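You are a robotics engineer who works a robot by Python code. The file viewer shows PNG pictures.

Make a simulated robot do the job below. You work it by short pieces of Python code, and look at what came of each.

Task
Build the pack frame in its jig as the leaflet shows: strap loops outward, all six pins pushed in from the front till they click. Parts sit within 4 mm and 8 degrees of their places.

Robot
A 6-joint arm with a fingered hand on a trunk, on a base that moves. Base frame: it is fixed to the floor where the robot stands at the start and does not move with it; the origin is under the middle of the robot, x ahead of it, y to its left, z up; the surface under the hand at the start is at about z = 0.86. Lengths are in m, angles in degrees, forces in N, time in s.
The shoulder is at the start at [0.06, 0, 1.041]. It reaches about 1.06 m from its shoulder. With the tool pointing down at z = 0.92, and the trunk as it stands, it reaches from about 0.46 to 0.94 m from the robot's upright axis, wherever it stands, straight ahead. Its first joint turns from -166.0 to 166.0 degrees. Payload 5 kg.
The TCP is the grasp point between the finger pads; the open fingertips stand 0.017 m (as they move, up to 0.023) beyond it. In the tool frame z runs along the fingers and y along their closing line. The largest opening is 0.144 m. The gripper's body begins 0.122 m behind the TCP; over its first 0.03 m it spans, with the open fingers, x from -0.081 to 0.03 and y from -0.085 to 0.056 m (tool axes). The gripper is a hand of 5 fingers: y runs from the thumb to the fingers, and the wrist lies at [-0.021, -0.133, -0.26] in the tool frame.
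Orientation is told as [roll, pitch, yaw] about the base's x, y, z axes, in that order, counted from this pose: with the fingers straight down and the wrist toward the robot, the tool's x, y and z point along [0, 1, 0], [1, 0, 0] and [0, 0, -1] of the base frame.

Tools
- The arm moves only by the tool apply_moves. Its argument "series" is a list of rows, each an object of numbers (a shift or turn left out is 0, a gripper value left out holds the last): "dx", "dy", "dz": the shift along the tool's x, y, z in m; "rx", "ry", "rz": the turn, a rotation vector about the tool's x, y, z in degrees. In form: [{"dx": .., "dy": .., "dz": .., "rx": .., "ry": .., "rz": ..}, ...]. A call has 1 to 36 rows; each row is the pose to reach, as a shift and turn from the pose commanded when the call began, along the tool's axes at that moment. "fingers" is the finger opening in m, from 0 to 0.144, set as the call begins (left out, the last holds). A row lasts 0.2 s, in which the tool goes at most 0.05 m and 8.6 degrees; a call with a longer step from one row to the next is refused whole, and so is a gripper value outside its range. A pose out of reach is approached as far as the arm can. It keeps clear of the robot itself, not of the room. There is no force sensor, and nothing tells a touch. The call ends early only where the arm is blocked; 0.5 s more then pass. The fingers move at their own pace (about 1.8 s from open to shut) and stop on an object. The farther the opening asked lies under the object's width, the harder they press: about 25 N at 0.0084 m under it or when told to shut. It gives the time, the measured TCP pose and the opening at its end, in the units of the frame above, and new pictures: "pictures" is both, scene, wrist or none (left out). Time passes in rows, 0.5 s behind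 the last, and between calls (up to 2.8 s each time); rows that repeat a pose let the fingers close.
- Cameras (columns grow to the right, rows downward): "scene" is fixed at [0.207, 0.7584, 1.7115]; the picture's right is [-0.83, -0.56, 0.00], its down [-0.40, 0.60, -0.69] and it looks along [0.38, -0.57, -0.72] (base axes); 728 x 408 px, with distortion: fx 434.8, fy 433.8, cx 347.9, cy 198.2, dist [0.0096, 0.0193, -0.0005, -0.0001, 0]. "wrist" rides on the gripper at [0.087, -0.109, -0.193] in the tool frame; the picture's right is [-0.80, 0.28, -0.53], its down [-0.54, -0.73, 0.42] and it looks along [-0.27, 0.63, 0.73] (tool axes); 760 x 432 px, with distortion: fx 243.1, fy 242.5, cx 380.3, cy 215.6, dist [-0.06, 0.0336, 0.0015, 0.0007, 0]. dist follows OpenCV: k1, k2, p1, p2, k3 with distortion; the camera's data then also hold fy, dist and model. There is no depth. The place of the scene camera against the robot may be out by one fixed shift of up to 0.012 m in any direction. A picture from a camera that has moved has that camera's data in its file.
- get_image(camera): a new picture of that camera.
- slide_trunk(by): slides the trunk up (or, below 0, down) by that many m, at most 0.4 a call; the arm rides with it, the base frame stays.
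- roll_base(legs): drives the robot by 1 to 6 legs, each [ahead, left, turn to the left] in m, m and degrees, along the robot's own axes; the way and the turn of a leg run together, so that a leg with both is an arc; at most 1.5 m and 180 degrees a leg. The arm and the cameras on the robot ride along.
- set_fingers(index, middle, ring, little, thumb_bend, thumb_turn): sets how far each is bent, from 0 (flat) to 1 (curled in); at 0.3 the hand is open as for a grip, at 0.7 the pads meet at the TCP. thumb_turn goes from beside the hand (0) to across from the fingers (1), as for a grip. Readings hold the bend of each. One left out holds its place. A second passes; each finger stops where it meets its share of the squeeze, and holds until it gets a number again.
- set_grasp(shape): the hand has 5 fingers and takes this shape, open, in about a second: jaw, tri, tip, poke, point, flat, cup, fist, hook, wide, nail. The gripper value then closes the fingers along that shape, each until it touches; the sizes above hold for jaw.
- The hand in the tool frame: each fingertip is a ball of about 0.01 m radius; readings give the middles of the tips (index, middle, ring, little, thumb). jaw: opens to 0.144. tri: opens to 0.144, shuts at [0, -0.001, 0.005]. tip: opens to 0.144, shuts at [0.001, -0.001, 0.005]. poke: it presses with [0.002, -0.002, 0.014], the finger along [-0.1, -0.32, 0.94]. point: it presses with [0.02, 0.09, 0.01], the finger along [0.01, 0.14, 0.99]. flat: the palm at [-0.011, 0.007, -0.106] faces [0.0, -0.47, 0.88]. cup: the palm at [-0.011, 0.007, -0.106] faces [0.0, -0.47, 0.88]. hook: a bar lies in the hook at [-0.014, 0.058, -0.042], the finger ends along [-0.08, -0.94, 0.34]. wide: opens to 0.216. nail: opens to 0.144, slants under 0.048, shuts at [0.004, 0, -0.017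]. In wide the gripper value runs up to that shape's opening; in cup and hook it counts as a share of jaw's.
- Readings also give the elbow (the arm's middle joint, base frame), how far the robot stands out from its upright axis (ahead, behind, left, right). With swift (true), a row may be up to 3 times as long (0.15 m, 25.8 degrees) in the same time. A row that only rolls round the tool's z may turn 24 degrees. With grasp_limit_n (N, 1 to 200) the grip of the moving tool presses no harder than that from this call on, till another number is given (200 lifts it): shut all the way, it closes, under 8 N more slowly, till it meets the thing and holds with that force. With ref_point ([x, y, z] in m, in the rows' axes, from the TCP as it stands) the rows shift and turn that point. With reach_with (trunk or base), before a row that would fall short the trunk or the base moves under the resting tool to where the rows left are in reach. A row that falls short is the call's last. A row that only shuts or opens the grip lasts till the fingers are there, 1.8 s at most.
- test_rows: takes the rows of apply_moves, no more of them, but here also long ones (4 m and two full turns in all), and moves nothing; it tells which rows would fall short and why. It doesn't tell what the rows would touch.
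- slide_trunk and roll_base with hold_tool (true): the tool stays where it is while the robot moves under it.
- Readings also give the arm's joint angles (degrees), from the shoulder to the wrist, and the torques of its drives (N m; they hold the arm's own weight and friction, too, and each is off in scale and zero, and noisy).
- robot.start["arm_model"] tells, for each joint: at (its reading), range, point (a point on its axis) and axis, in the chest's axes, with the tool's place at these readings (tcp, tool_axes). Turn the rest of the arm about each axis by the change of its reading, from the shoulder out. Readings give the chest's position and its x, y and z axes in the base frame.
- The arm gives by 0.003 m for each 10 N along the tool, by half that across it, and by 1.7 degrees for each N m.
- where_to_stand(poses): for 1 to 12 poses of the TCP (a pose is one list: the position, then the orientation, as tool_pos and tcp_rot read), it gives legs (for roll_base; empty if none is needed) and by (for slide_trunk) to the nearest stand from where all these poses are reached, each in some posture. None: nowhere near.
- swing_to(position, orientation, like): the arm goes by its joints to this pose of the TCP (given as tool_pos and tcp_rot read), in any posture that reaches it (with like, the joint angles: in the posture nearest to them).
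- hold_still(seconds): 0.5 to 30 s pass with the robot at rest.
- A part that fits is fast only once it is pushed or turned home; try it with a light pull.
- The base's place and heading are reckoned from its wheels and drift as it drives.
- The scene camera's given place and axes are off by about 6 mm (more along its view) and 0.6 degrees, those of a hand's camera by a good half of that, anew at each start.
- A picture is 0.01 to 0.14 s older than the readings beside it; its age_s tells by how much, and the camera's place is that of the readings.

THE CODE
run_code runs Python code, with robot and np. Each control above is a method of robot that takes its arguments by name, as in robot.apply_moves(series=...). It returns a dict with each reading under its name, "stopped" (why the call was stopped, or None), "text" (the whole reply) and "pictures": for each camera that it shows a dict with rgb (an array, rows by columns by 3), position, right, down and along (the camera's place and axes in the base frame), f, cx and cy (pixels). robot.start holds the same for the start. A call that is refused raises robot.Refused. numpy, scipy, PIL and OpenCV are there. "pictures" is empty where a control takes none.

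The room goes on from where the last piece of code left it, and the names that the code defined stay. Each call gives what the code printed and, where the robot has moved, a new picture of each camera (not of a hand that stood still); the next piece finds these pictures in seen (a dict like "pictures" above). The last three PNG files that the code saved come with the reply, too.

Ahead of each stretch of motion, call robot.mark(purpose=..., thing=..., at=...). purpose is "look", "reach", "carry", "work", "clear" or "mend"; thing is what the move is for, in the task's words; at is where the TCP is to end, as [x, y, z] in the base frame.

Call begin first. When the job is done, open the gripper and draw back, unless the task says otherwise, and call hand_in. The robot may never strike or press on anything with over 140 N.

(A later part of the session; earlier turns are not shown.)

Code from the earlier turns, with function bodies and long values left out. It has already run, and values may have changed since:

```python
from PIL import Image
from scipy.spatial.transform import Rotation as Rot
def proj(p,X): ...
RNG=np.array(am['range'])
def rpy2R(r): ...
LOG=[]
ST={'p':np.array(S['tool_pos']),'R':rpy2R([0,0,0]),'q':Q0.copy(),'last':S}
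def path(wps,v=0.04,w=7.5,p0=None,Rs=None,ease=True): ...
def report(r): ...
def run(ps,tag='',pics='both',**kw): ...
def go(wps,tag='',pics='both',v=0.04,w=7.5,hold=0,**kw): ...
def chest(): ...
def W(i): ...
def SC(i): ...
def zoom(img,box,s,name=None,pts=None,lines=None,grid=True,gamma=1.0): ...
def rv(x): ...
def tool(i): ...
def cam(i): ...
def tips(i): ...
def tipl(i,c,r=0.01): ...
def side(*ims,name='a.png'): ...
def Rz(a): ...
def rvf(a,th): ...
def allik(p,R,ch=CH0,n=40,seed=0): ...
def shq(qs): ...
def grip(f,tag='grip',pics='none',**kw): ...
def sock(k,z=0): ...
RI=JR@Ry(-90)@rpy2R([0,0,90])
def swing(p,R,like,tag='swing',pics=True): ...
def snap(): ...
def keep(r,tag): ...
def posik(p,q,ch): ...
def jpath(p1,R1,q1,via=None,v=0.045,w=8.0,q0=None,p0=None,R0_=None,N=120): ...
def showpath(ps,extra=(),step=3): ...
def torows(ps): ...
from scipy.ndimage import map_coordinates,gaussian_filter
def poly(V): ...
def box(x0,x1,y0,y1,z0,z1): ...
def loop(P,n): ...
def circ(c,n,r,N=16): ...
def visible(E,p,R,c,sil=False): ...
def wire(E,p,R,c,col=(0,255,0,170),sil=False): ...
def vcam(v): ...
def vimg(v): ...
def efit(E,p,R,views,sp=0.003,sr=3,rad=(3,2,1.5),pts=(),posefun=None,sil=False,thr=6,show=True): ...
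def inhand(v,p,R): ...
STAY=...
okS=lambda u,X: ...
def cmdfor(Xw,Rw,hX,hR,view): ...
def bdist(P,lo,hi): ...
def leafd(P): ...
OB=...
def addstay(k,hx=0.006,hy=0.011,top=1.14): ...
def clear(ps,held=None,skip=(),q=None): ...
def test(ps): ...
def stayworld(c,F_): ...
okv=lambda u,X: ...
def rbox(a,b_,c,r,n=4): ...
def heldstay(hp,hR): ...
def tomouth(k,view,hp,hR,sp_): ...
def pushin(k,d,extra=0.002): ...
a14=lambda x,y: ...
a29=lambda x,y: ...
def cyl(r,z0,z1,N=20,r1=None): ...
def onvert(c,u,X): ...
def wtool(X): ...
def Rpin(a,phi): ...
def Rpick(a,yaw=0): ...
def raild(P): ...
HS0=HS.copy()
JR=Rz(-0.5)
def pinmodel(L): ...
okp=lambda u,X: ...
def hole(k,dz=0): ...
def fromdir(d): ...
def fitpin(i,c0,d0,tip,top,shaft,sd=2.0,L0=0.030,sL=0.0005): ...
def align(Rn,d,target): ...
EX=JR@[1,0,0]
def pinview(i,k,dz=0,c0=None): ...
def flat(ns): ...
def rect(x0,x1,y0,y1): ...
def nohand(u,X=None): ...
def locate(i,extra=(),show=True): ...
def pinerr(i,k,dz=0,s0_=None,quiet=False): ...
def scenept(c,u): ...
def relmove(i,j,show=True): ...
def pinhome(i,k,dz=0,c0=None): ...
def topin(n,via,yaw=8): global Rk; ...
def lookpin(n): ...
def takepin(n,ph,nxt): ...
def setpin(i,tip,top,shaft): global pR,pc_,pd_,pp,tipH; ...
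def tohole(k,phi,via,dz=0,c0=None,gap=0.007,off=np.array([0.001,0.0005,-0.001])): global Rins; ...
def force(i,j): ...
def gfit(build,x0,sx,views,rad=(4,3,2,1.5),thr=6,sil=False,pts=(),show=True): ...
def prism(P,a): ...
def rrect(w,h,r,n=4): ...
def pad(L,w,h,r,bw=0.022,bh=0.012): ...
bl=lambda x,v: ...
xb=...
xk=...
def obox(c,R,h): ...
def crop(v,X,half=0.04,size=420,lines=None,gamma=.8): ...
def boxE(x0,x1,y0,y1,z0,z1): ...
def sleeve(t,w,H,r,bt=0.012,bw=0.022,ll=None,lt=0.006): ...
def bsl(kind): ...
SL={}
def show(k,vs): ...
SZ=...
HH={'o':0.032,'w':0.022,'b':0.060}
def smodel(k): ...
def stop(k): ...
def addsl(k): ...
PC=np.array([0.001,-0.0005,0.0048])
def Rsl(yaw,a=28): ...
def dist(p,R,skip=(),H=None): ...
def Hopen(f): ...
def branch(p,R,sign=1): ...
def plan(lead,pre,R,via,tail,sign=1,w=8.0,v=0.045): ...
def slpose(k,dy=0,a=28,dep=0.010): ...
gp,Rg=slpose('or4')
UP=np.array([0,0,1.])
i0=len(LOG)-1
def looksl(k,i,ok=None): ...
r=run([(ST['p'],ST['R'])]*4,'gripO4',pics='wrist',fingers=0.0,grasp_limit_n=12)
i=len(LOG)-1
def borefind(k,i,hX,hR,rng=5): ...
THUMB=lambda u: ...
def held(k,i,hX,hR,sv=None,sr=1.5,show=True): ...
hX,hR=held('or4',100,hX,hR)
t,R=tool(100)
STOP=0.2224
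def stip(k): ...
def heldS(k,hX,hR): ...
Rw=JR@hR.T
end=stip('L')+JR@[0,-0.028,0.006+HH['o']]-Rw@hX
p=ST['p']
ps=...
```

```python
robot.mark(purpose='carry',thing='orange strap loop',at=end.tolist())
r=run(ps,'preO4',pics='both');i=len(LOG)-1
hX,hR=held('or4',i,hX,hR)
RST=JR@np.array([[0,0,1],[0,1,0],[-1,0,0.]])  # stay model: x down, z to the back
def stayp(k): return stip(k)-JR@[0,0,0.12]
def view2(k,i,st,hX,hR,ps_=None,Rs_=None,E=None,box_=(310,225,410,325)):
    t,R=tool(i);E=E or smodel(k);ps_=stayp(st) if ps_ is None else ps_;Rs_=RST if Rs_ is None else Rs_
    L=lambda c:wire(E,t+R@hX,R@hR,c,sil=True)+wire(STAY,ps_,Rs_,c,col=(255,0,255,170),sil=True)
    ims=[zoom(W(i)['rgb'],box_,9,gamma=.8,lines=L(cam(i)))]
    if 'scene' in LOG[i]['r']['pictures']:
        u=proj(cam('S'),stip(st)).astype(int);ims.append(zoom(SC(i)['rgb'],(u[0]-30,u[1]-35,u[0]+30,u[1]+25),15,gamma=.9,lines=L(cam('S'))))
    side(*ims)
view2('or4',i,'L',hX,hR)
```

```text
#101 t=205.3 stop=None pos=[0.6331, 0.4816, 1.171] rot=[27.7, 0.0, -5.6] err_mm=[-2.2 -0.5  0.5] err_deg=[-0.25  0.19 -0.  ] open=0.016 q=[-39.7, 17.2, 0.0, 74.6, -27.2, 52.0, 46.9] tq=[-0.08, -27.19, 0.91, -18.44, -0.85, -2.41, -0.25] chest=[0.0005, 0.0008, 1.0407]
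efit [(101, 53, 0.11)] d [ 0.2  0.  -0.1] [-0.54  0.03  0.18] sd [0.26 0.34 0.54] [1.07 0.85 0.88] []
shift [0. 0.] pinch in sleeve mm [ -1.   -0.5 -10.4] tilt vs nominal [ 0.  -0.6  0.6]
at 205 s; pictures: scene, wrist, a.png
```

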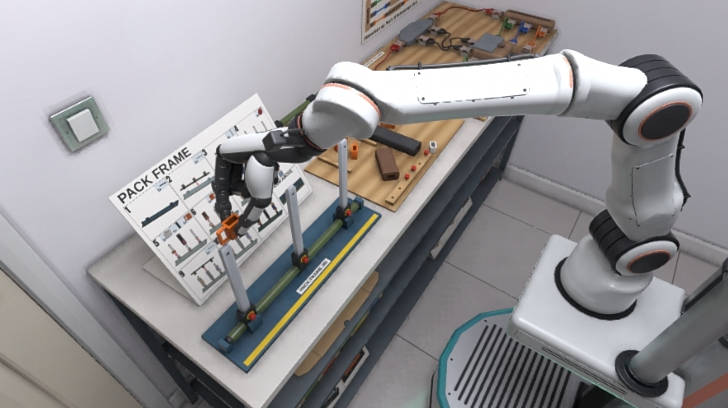

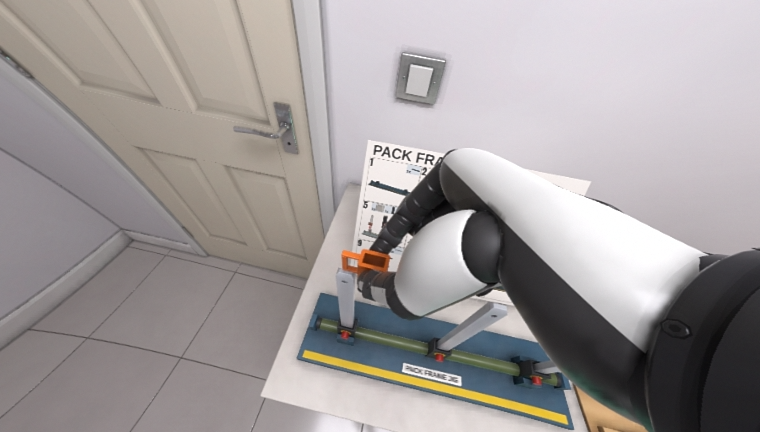

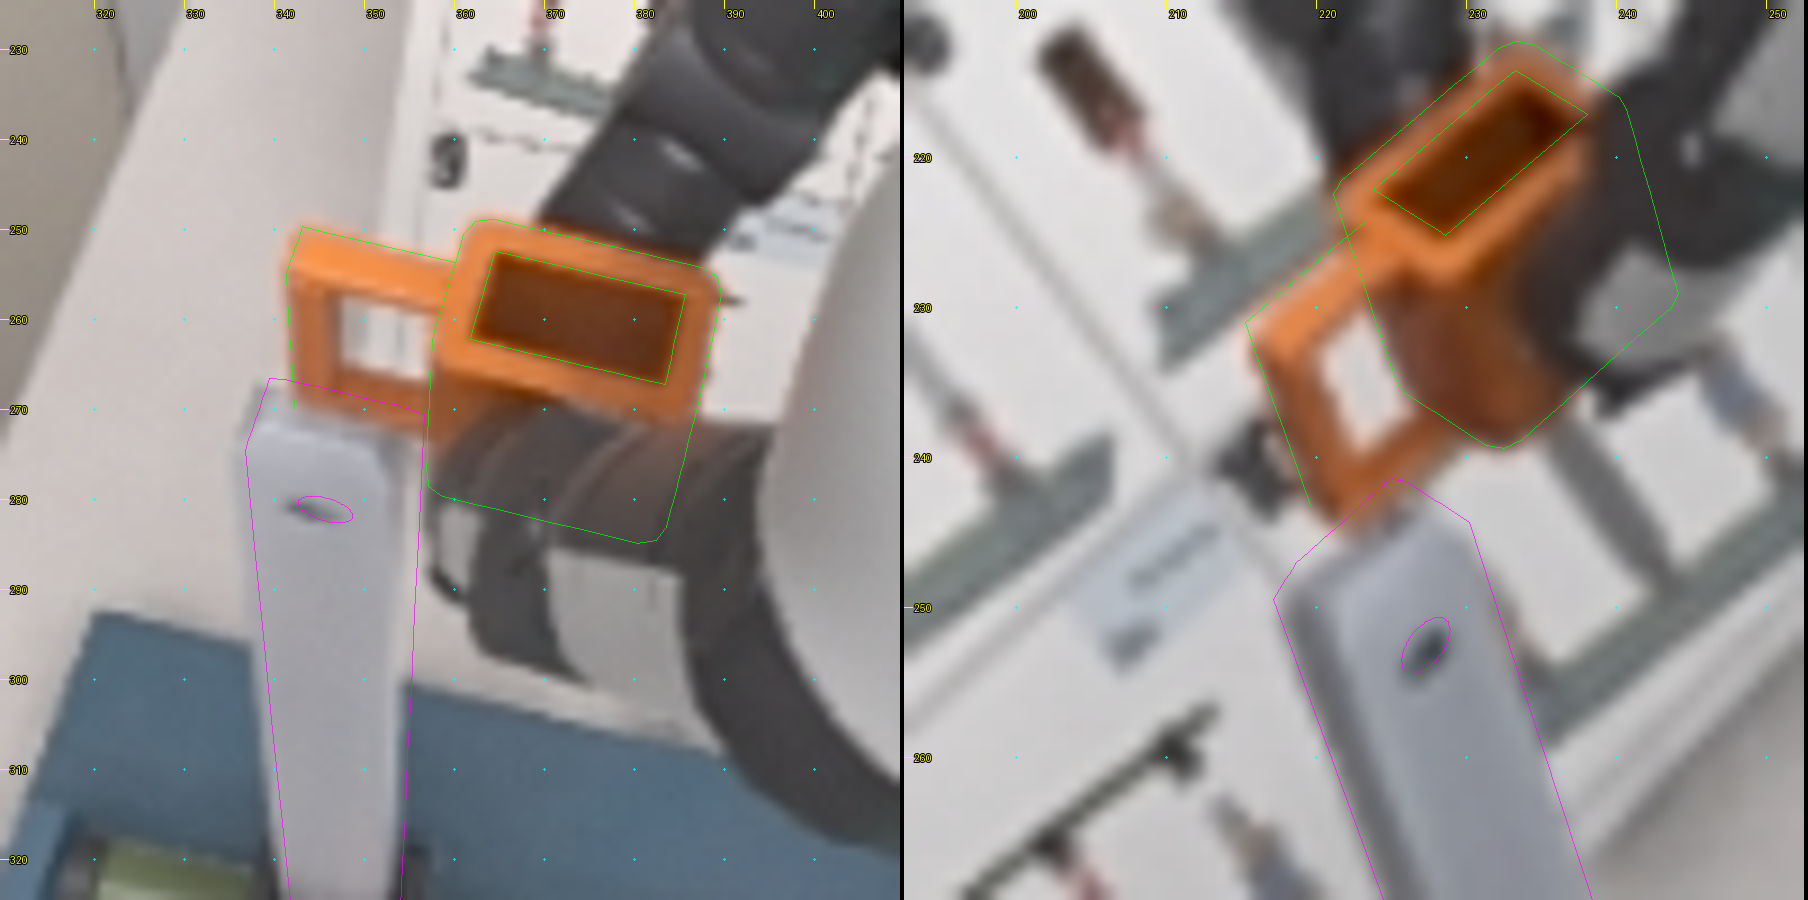

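```python
TIPS={}
def fitstay(st,i,okw=None,oks=None,p0=None):
    V=[(i,okw or (lambda u,X:X[0]<0.03 and not(u[0]>355 and u[1]<303) and u[1]>272))]
    if 'scene' in LOG[i]['r']['pictures']:V.append((f'S{i}',oks or (lambda u,X:X[0]<0.03 and X[0]>-0.114)))
    def b(x,v):
        Rn=rv([-x[1]/0.24,x[0]/0.24,0]);return STAY,stip(st)+JR@[x[0],x[1],x[2]]-Rn@JR@[0,0,0.12],Rn@RST
    x=gfit(b,[0,0,0],[0.0015,0.001,0.0003],V,rad=(2.5,1.5),sil=True);E,p_,R_=b(x,0);return stip(st)+JR@x,p_,R_
def gap(k,i,hX,hR,tip,flip=False):
    t,R=tool(i);bot=t+R@(hX+hR@[0,0,-HH[k[0]]]);e=JR.T@(bot-tip);Rn=JR@(Rz(180) if flip else np.eye(3))
    print('bore-tip mm',(e*1e3).round(1),'turn',np.degrees(Rot.from_matrix(R@hR@Rn.T).as_rotvec()).round(1));return e
locate(101);tip,sp_,sR_=fitstay('L',101);TIPS['L']=(tip,sp_,sR_)
e=gap('or4',101,hX,hR,tip);view2('or4',101,'L',hX,hR,sp_,sR_)
```

```text
efit [(101, 228, 0.13)] d [-0.3  0.5  0.6] [ 0.    0.05 -0.04] sd [0.59 0.65 0.75] [0.1  0.11 0.03] []
gfit [(101, 21, 0.32), ('S101', 25, 0.14)] 
  x [-0.0011  0.001   0.    ] sd [0.0004 0.0002 0.0003]
bore-tip mm [  0.2 -29.1   7.1] turn [-0.2 -0.2 -0.4]
at 205 s; pictures: a.png
```

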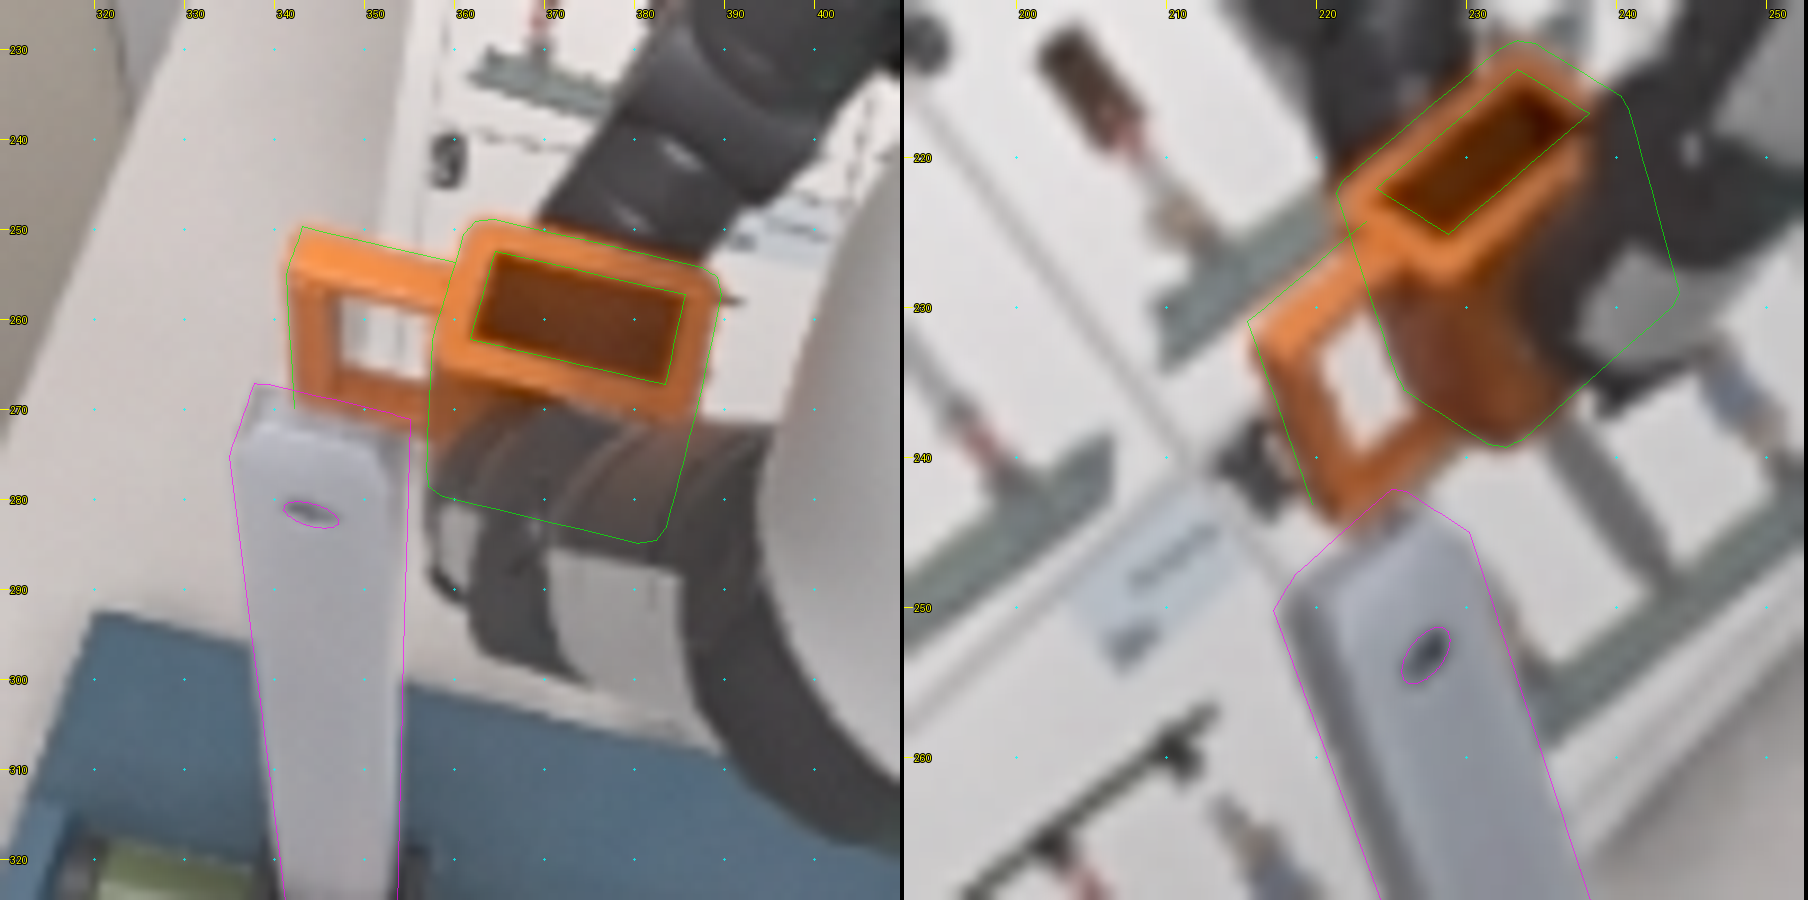

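```python
p=ST['p'].copy();d=-JR@e
r=go([(p+[d[0],d[1],-0.002],None,0.012),(p+[d[0],d[1],d[2]+0.0015],None,0.004)],'overO4',pics='both');i=len(LOG)-1
locate(i);hX,hR=held('or4',i,hX,hR);e=gap('or4',i,hX,hR,tip);view2('or4',i,'L',hX,hR,sp_,sR_)
```

```text
#102 t=206.7 stop=None pos=[0.6338, 0.5112, 1.1641] rot=[27.9, -0.2, -5.5] err_mm=[-1.6 -0.  -0.8] err_deg=[-0.07 -0.03  0.1 ] open=0.016 q=[-41.9, 20.6, 0.0, 71.1, -29.7, 52.6, 49.8] tq=[0.19, -29.14, 0.51, -17.78, -0.85, -2.54, -0.07] chest=[0.0006, 0.0009, 1.0406]
efit [(102, 233, 0.13)] d [0.  0.6 0.2] [ 0.07 -0.01 -0.03] sd [0.59 0.62 0.74] [0.1  0.11 0.03] []
efit [(102, 53, 0.15)] d [ 0.1 -0.   0. ] [-0.26 -0.18 -0.09] sd [0.27 0.34 0.55] [1.05 0.82 0.89] []
shift [0. 0.] pinch in sleeve mm [ -1.1  -0.6 -10.5] tilt vs nominal [-0.2 -0.9  0.5]
bore-tip mm [ 0.4  0.1 -0. ] turn [-0.4 -0.7 -0.4]
at 207 s; pictures: scene, wrist, a.png
```

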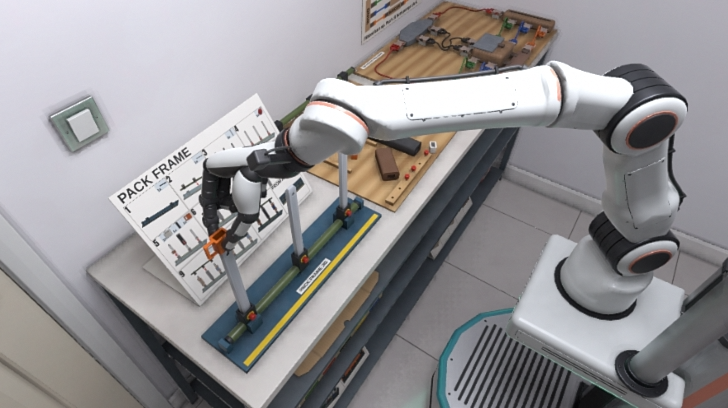

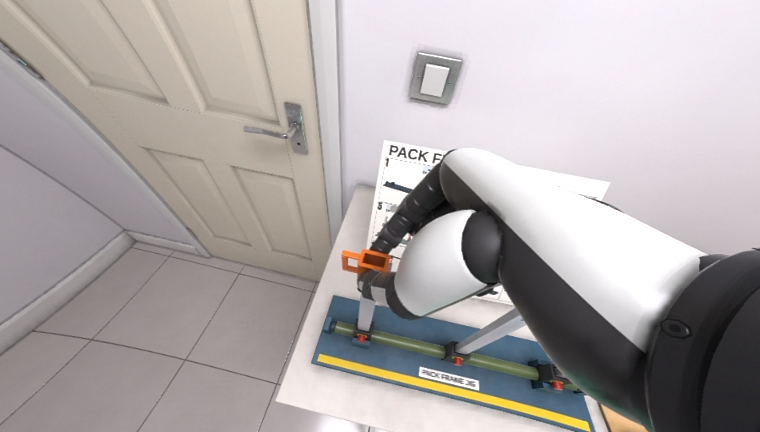

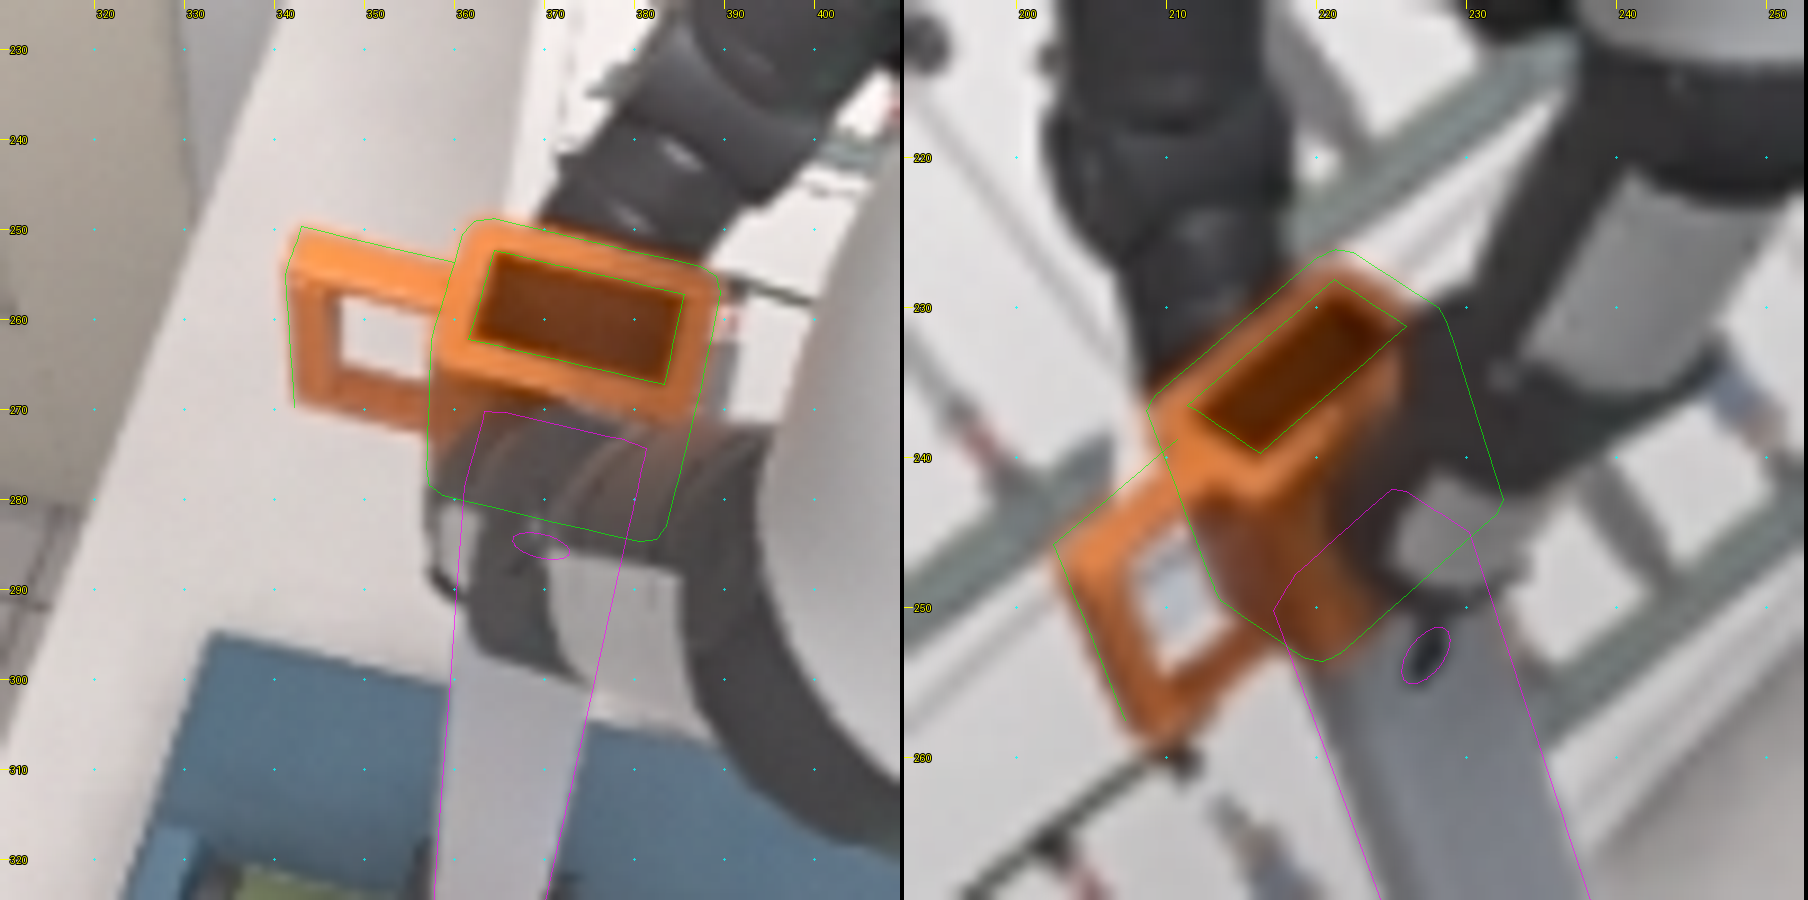

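```python
p=ST['p'].copy();i0=i
r=go([(p+[-0.0004,0,-0.008],None,0.004),(p+[-0.0004,0,-0.02],None,0.007)],'onO4',pics='both');i=len(LOG)-1
print(force(i,i0));locate(i);hX2,hR2=held('or4',i,hX,hR);e=gap('or4',i,hX2,hR2,tip);view2('or4',i,'L',hX2,hR2,sp_,sR_)
```

```text
#103 t=208.0 stop=None pos=[0.6339, 0.511, 1.1447] rot=[27.9, -0.2, -5.5] err_mm=[-1.1 -0.2 -0.2] err_deg=[-0.07 -0.03  0.1 ] open=0.016 q=[-41.8, 20.3, 0.0, 74.2, -29.4, 49.2, 51.8] tq=[-0.07, -29.03, 0.61, -17.93, -0.91, -2.53, -0.12] chest=[0.0006, 0.0009, 1.0407]
(array([-0.0115,  0.0735, -0.0052]), array([ 0.21, -0.1 , -0.1 ,  0.14,  0.07, -0.02,  0.05]))
efit [(103, 240, 0.14)] d [-0.3  1.   0.4] [ 0.09  0.04 -0.01] sd [0.56 0.64 0.79] [0.11 0.12 0.03] []
efit [(103, 51, 0.18)] d [ 0.1 -0.3  0.1] [0.24 0.01 0.04] sd [0.26 0.36 0.55] [1.21 0.84 0.9 ] []
shift [ 0.25 -0.25] pinch in sleeve mm [ -1.1  -0.6 -10.4] tilt vs nominal [-0.1 -0.7  0.6]
bore-tip mm [  0.9  -0.6 -19.7] turn [-0.3 -0.5 -0.3]
at 208 s; pictures: scene, wrist, a.png
```

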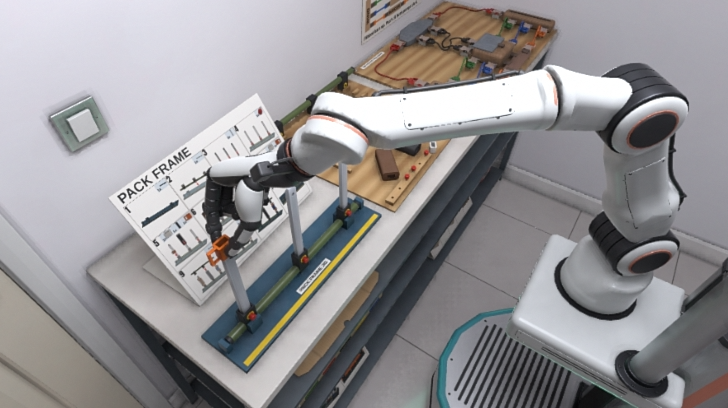

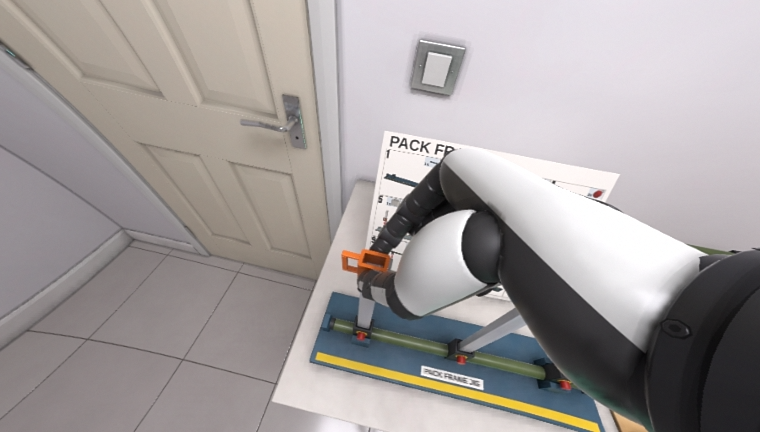

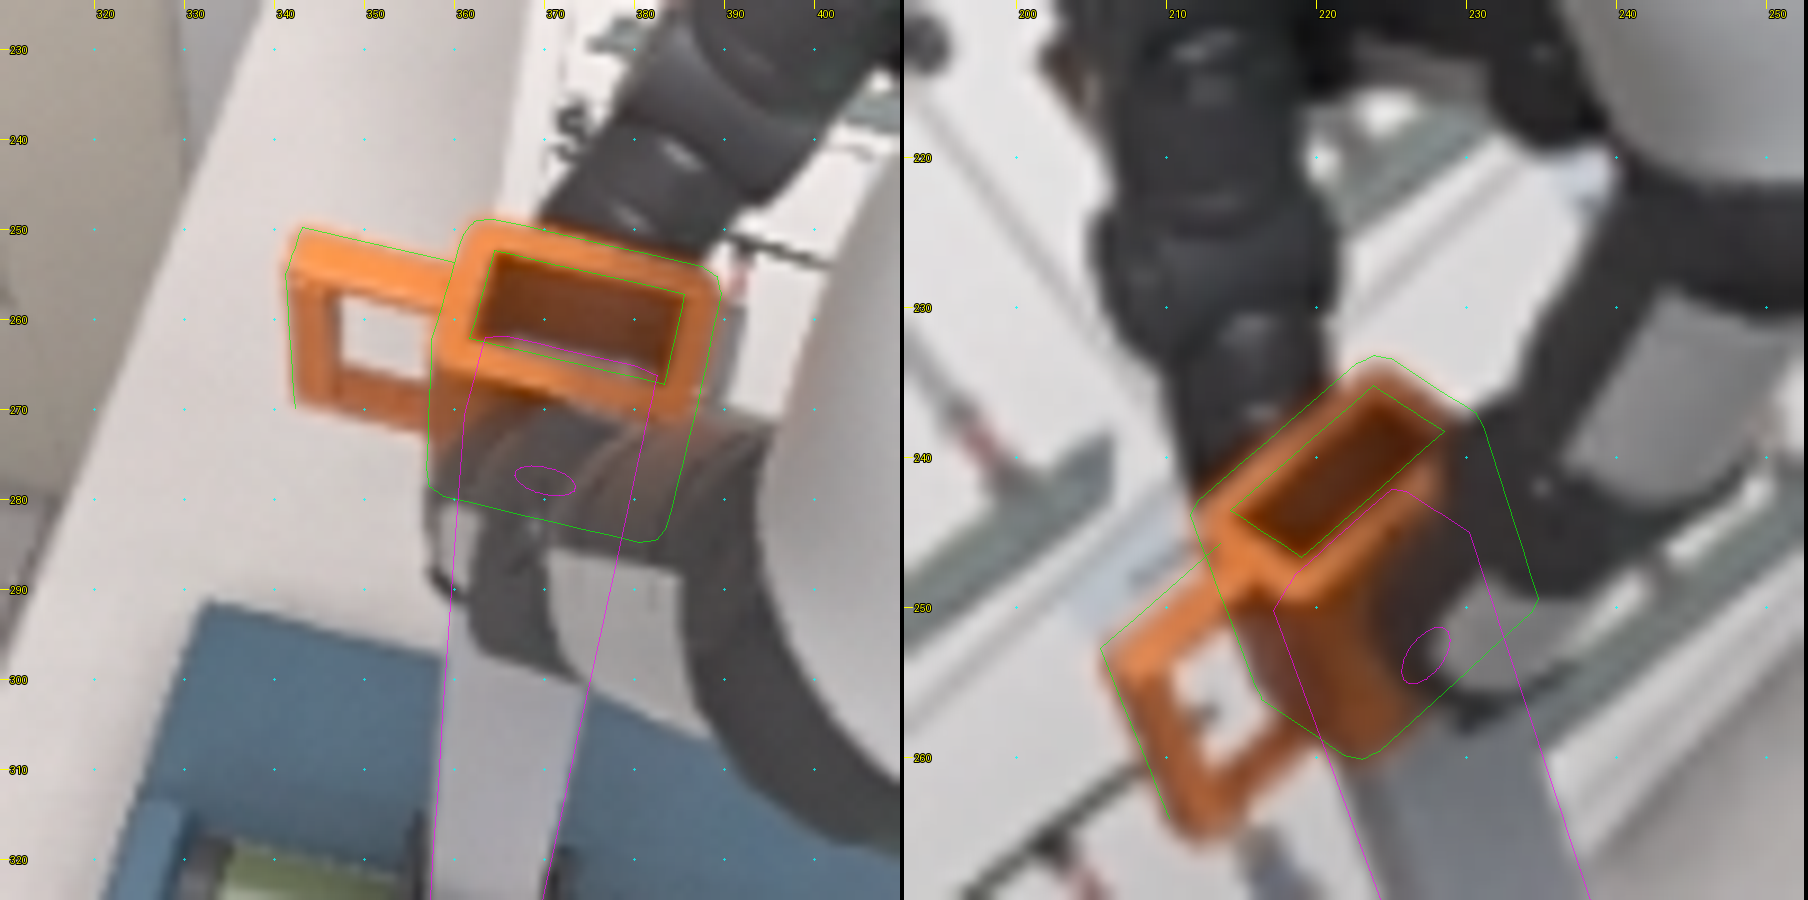

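```python
p=ST['p'].copy();D=1.139-0.0197-0.9345
ps=path([(p+[0,0,-D+0.012],None,0.022),(p+[0,0,-D],None,0.006)]);clear(ps,skip=('stayL',))
if test(ps):
    r=run(ps,'downO4',pics='both');i=len(LOG)-1
    locate(i);hX2,hR2=held('or4',i,hX,hR);e=gap('or4',i,hX2,hR2,sock('L')+[0,0,0.017]);view2('or4',i,'L',hX2,hR2,sp_,sR_)
```

```text
rows 11 ikerr 0.0 qend [-42.  27.   0.  91. -39.  24.  78.] maxstep 4.0 clear(d,row,sphere) {'rail': (0.008, 10, 5), 'stayM': (0.023, 10, 18)}
every row is in reach
#104 t=210.6 stop=None pos=[0.6346, 0.5088, 0.9611] rot=[28.0, -0.2, -5.5] err_mm=[-0.4 -2.4  1. ] err_deg=[ 0.03 -0.04  0.1 ] open=0.016 q=[-41.8, 26.1, 0.0, 92.2, -39.1, 23.7, 77.8] tq=[-0.49, -29.2, 0.62, -16.32, -0.88, -1.88, -0.17] chest=[0.0006, 0.001, 1.0407]
efit [(104, 283, 0.15)] d [-0.1  0.7  0.6] [ 0.06 -0.01 -0.  ] sd [0.24 0.36 0.51] [0.12 0.14 0.04] []
efit [(104, 38, 0.17)] d [ 1.4  0.6 -0. ] [-0.11  1.01  0.4 ] sd [0.29 0.36 0.56] [1.14 0.82 0.99] []
shift [1.   1.25] pinch in sleeve mm [ -0.7  -0.7 -11.1] tilt vs nominal [ 0.9 -0.9  0.1]
bore-tip mm [-1.1 -0.   2. ] turn [ 0.8 -0.7 -0.8]
at 211 s; pictures: scene, wrist, a.png
```

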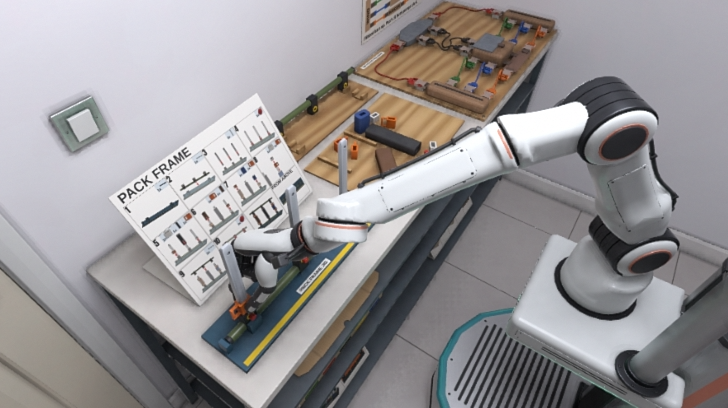

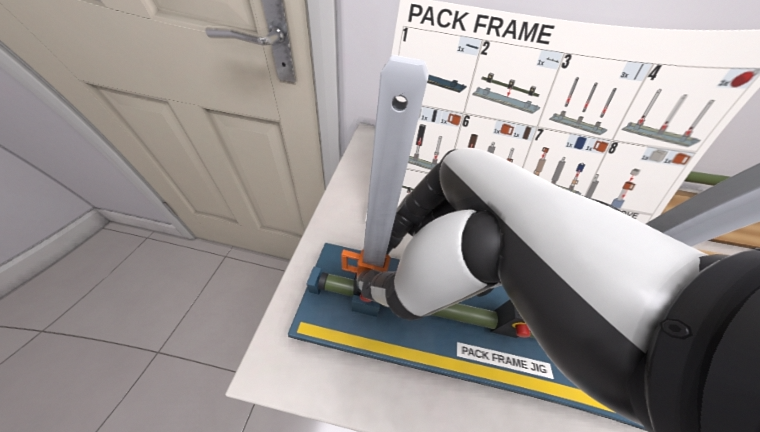

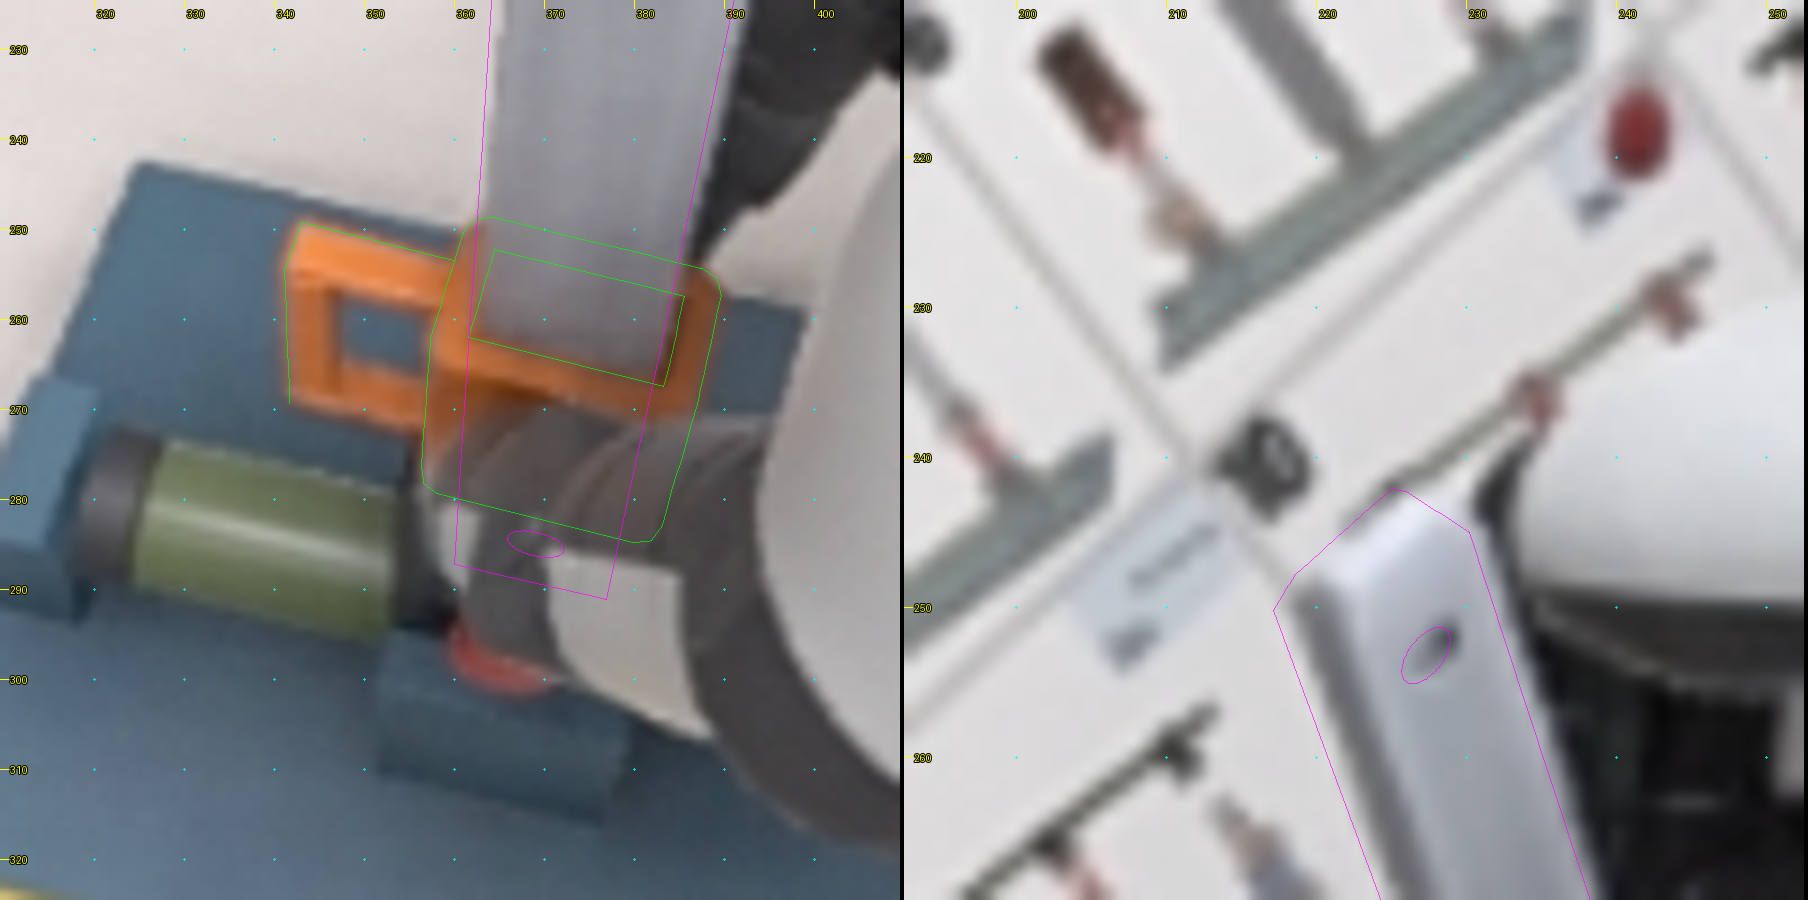

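```python
p=ST['p'].copy();top=np.array([p[0],p[1]-0.01,1.19])
robot.mark(purpose='clear',thing='orange strap loop',at=top.tolist())
grip(0.032,'relO4')
r=go([(p+[0,-0.002,0.03],None,0.02),(top,None,0.045)],'upL',pics='both')
r=robot.set_grasp(shape='tri');keep(r,'tri');report(r);print(r['fingertips'])
print(HS0,RI)
i=len(LOG)-2;u=proj(cam('S'),sock('L')).astype(int);side(zoom(SC(i)['rgb'],(u[0]-35,u[1]-40,u[0]+35,u[1]+25),10),zoom(W(i)['rgb'],(320,290,410,380),8))
```

```text
#105 t=212.1 stop=None pos=[0.6345, 0.5087, 0.9613] rot=[28.1, -0.2, -5.5] err_mm=[-0.5 -2.5  1.2] err_deg=[ 0.13 -0.05  0.1 ] open=0.032 q=[-41.8, 26.1, 0.0, 92.1, -39.1, 23.8, 77.8] tq=[-0.22, -29.12, 0.72, -17.2, -0.8, -1.91, -0.2] chest=[0.0006, 0.001, 1.0407]
   tips [0.0008, 0.0256, 0.0059] [-0.0115, -0.0048, -0.0705] [0.0001, -0.0268, 0.0043]
#106 t=214.0 stop=None pos=[0.6358, 0.5011, 1.1905] rot=[28.0, -0.2, -5.5] err_mm=[ 0.8 -0.1  0.5] err_deg=[ 0.03 -0.04  0.1 ] open=0.0322 q=[-41.1, 19.9, 0.0, 68.4, -29.3, 56.4, 46.4] tq=[-0.37, -28.13, 0.98, -17.93, -0.79, -2.6, -0.12] chest=[0.0006, 0.0009, 1.0406]
#107 t=214.9 stop=None pos=[0.6359, 0.5013, 1.1901] rot=[28.1, -0.2, -5.4] err_mm=[0.9 0.1 0.1] err_deg=[ 0.13 -0.05  0.2 ] open=0.1343 q=[-41.1, 19.9, 0.0, 68.6, -29.2, 56.1, 46.5] tq=[-0.45, -27.87, 0.11, -17.48, -0.86, -2.51, -0.2] chest=[0.0006, 0.0009, 1.0407]
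[[0.0114, 0.079, 0.0045], [-0.0131, 0.0777, 0.0054], [-0.0353, -0.01, -0.079], [-0.0511, -0.0119, -0.0883], [0.0002, -0.081, 0.0027]]
[[ 0.012  0.031  0.005  0.011]
 [-0.012  0.031  0.005  0.011]
 [ 0.    -0.032  0.004  0.012]
 [ 0.012  0.05  -0.03   0.014]
 [-0.012  0.05  -0.03   0.014]
 [ 0.012  0.045 -0.065  0.015]
 [-0.015  0.045 -0.065  0.015]
 [-0.04   0.04  -0.055  0.015]
 [-0.065  0.035 -0.065  0.015]
 [-0.04   0.    -0.06   0.014]
 [-0.06   0.    -0.07   0.014]
 [ 0.005  0.025 -0.11   0.026]
 [-0.055  0.02  -0.115  0.026]
 [ 0.    -0.01  -0.135  0.03 ]
 [-0.05  -0.01  -0.135  0.03 ]
 [ 0.    -0.045 -0.16   0.032]
 [-0.048 -0.045 -0.16   0.032]
 [ 0.    -0.048 -0.03   0.014]
 [ 0.003 -0.058 -0.065  0.018]
 [ 0.005 -0.06  -0.1    0.025]
 [-0.021 -0.088 -0.2    0.045]
 [-0.021 -0.133 -0.26   0.045]
 [ 0.095 -0.118 -0.205  0.03 ]
 [ 0.05  -0.11  -0.215  0.02 ]] [[-0.      0.0091  1.    ]
 [ 0.      1.     -0.0091]
 [-1.      0.     -0.    ]]
at 215 s; pictures: scene, wrist, a.png
```

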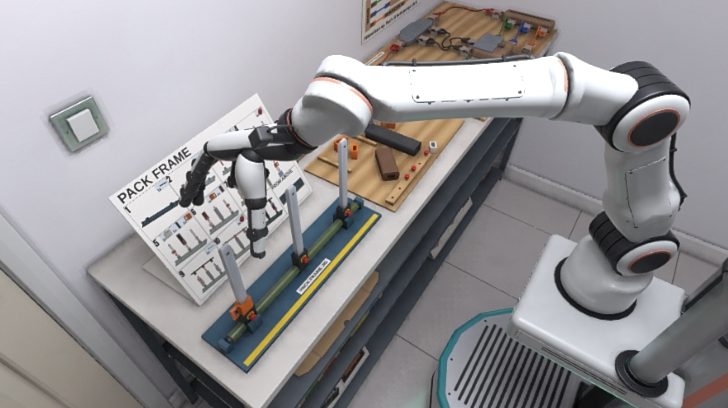

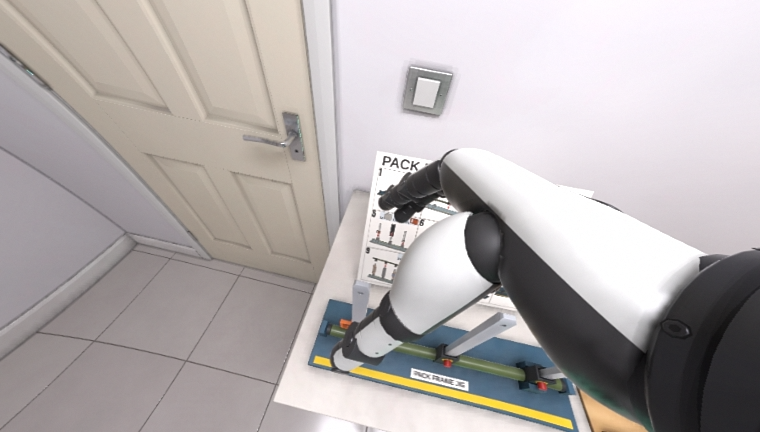

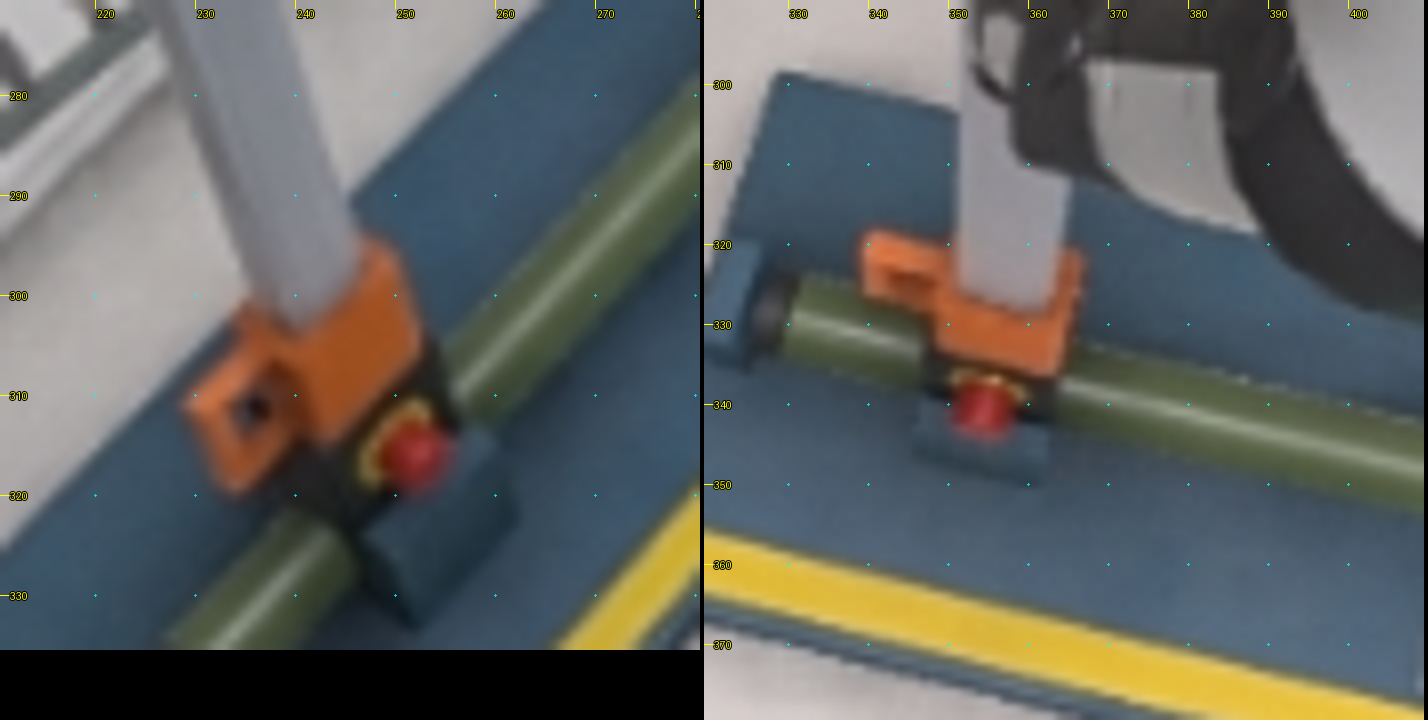

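```python
def Htri(f):
    h=f/2;return np.r_[[[0.0114,h+0.0095,0.005,0.0098],[-0.013,h+0.0095,0.005,0.0098],[0,-h-0.0105,0.004,0.0105],[0.012,h+0.018,-0.012,0.011],[-0.013,h+0.018,-0.012,0.011],[0.012,h*0.8+0.028,-0.035,0.013],[-0.013,h*0.8+0.028,-0.035,0.013],[0,-h-0.02,-0.025,0.014],[0.0114,h+0.007,0.016,0.004],[-0.013,h+0.007,0.016,0.004],[0,-h-0.007,0.016,0.004]],HS0[5:17],HS0[18:]]
Rg=rpy2R([0,0,xk[2]-90]);gp=np.array([xk[0]+0.001,xk[1],0.8895])
print(dist(gp,Rg,(),Htri(0.062)),shq(allik(gp,Rg,chest())))
for k,z in(('M',1.229),('M',1.018),('L',1.2),('L',1.018)):
    p=np.r_[sock(k)[:2],z]-0.005*EX;print(k,z,dist(p,RI,(),Htri(0.062)),shq(allik(p,RI,chest())))
for yw in(xb[2]-90,xb[2]+90):
    R=rpy2R([0,0,yw]);p=np.array([xb[0],xb[1],0.8895]);print(yw,dist(p,R,(),Htri(0.062)),shq(allik(p,R,chest())))
for i in(15,19,20,21,23,42,44,46):print(i,LOG[i]['tag'],LOG[i]['r']['joint angles'],LOG[i]['r']['tool_pos'])
```

```text
{'table': (8, 8), 'tray': (3, 8), 'brown': (8, 7), 'black': (7, 0), 'or3': (14, 3), 'ribs': (30, 2)} [  4  34  85 160 -76 -54] | [  4  34  85 -63  76  83]
M 1.229 {} [-35  -8 124   3 -31 -78] | [-35  -8 124 168  30  86]X
M 1.018 {'stayM': (20, 0)} [-35  15 134  17 -70 -70] | [-35  15 134 159  70  72]
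L 1.2 {} [ -51   12  106   38  -36 -106] | [ -51   12  106 -160   36   55]
L 1.018 {'stayL': (20, 0)} [-51  28 113  35 -61 -85] | [ -51   28  113 -178   61   62]X
-135.50363137452686 {'table': (8, 8), 'tray': (3, 8), 'brown': (7, 0), 'black': (28, 3), 'pins': (12, 4)} [  -4   44   68 -163 -120    3] | [ -4  44  68 -64 120 101]
44.49636862547314 {'table': (8, 8), 'tray': (3, 8), 'brown': (7, 1), 'pins': (21, 7)} [  19   24  101 -118  -56  101] | [  19   24  101   32   56 -108]
15 overA [-13.9, 32.9, 0.0, 79.5, -65.8, 92.6, 93.2] [0.7044, 0.0124, 0.9393]
19 toL [-51.3, 17.4, 0.0, 111.4, 35.5, -47.6, -95.4] [0.6269, 0.5123, 1.1163]
20 mouthL [-50.3, 21.3, 0.0, 112.0, 32.1, -50.4, -90.5] [0.6319, 0.5133, 1.0722]
21 inL [-50.4, 25.8, 0.0, 112.3, 32.3, -56.2, -86.8] [0.6328, 0.5162, 1.0344]
23 overB [15.8, 26.9, 0.0, 88.7, -60.7, 68.8, 72.5] [0.6482, -0.2899, 0.9351]
42 toM [-33.4, 3.5, 0.0, 130.2, 8.9, -51.0, -73.3] [0.6429, 0.3436, 1.1158]
44 inM [-32.1, 12.6, 0.0, 131.6, 9.0, -62.2, -67.7] [0.645, 0.3465, 1.038]
46 overC [21.5, 35.6, 0.0, 77.1, -60.7, 71.5, 69.7] [0.6625, -0.3663, 0.9223]
at 215 s; pictures: none, as the robot has not moved
```

```python
for dx in(0.008,0.014,0.02):
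    Rg=rpy2R([0,0,xk[2]+90]);gp=np.array([xk[0]+dx,xk[1]+dx*0.027,0.8895])
    print(dx,dist(gp,Rg,(),Htri(0.060)),shq(allik(gp,Rg,chest())))
print(RNG)
```

```text
0.008 {'table': (8, 8), 'tray': (3, 8), 'brown': (3, 3), 'black': (6, 0), 'or3': (17, 7), 'ribs': (11, 1)} [  25   58   44 -108 -117  101] | [  25   58   44   -6  117 -157]
0.014 {'table': (8, 8), 'tray': (3, 8), 'blue': (26, 14), 'brown': (7, 3), 'black': (6, 1), 'or3': (14, 7), 'ribs': (6, 1)} [  24   59   41 -107 -119  103] | [  24   59   41   -7  119 -157]
0.02 {'table': (8, 8), 'tray': (3, 8), 'blue': (23, 14), 'brown': (11, 3), 'black': (6, 1), 'or3': (11, 7), 'ribs': (1, 1)} [  24   61   38 -106 -120  105] | [  24   61   38   -8  120 -157]
[[-164.  164.]
 [ -84.  118.]
 [   0.    0.]
 [   2.  147.]
 [-164.  164.]
 [-164.  164.]
 [-172.  172.]]
at 215 s; pictures: none, as the robot has not moved
```

```python
HS=Htri(0.061);Rg=rpy2R([0,0,xk[2]-90]);gp=np.array([xk[0]+0.003,xk[1],0.8895])
ps=plan([],gp+0.05*UP,Rg,[[0.63,0.3,1.24],[0.65,0.0,1.27],gp+[0,0,0.2]],[(gp+UP*d,Rg) for d in(0.03,0.015,0.005,0)])
qs=clear(ps)
if test(ps):
    robot.mark(purpose='reach',thing='black pad',at=gp.tolist())
    r=run(ps,'atBlack',pics='both',fingers=0.061);i=len(LOG)-1
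    xk2=gfit(bl,xk,[.0012,.0012,.3,1e-5,1e-5,1e-5,1e-5],[(i,nohand)],sil=True,rad=(3,2,1.5));E,p_,R_=bl(xk2,0);t,R=tool(i);print([(R_.T@(X-p_)*1e3).round(1) for X in np.array(tips(i))[[0,1,4]]])
    zoom(W(i)['rgb'],(250,170,490,340),5,'a.png',gamma=.7,lines=tipl(i,cam(i))+wire(E,p_,R_,cam(i),sil=True))
```

```text
rows 24 ikerr 0.0 qend [  4.  34.   0.  84. -63.  76.  83.] maxstep 5.0 clear(d,row,sphere) {'table': (0.008, 23, 8), 'tray': (0.003, 23, 8), 'stayL': (0.049, 0, 10), 'stayM': (0.059, 3, 9), 'stayR': (0.056, 8, 10), 'brown': (0.009, 23, 7), 'black': (0.006, 21, 1), 'or3': (0.013, 23, 3), 'ribs': (0.028, 23, 2)}
every row is in reach
#108 t=220.9 stop=None pos=[0.6944, -0.1709, 0.8895] rot=[-0.1, 0.1, -88.3] err_mm=[ 0.6 -1.   0. ] err_deg=[0.1  0.1  0.15] open=0.0603 q=[3.7, 33.7, 0.0, 84.8, -62.8, 76.0, 82.8] tq=[-0.48, -29.6, 0.78, -14.78, -2.12, -0.2, -0.11] chest=[0.0022, 0.0005, 1.0414]
gfit [(108, 73, 0.21)] 
  x [ 0.6915 -0.1705  1.5379  0.1677  0.0482  0.0324  0.0088] sd [0.0001 0.0002 0.2197 0.     0.     0.     0.    ]
[array([ 14.6, -41.8,   1.3]), array([ -8.9, -41.9,   2.2]), array([ 2.5, 41. ,  2.9])]
at 221 s; pictures: scene, wrist, a.png
```

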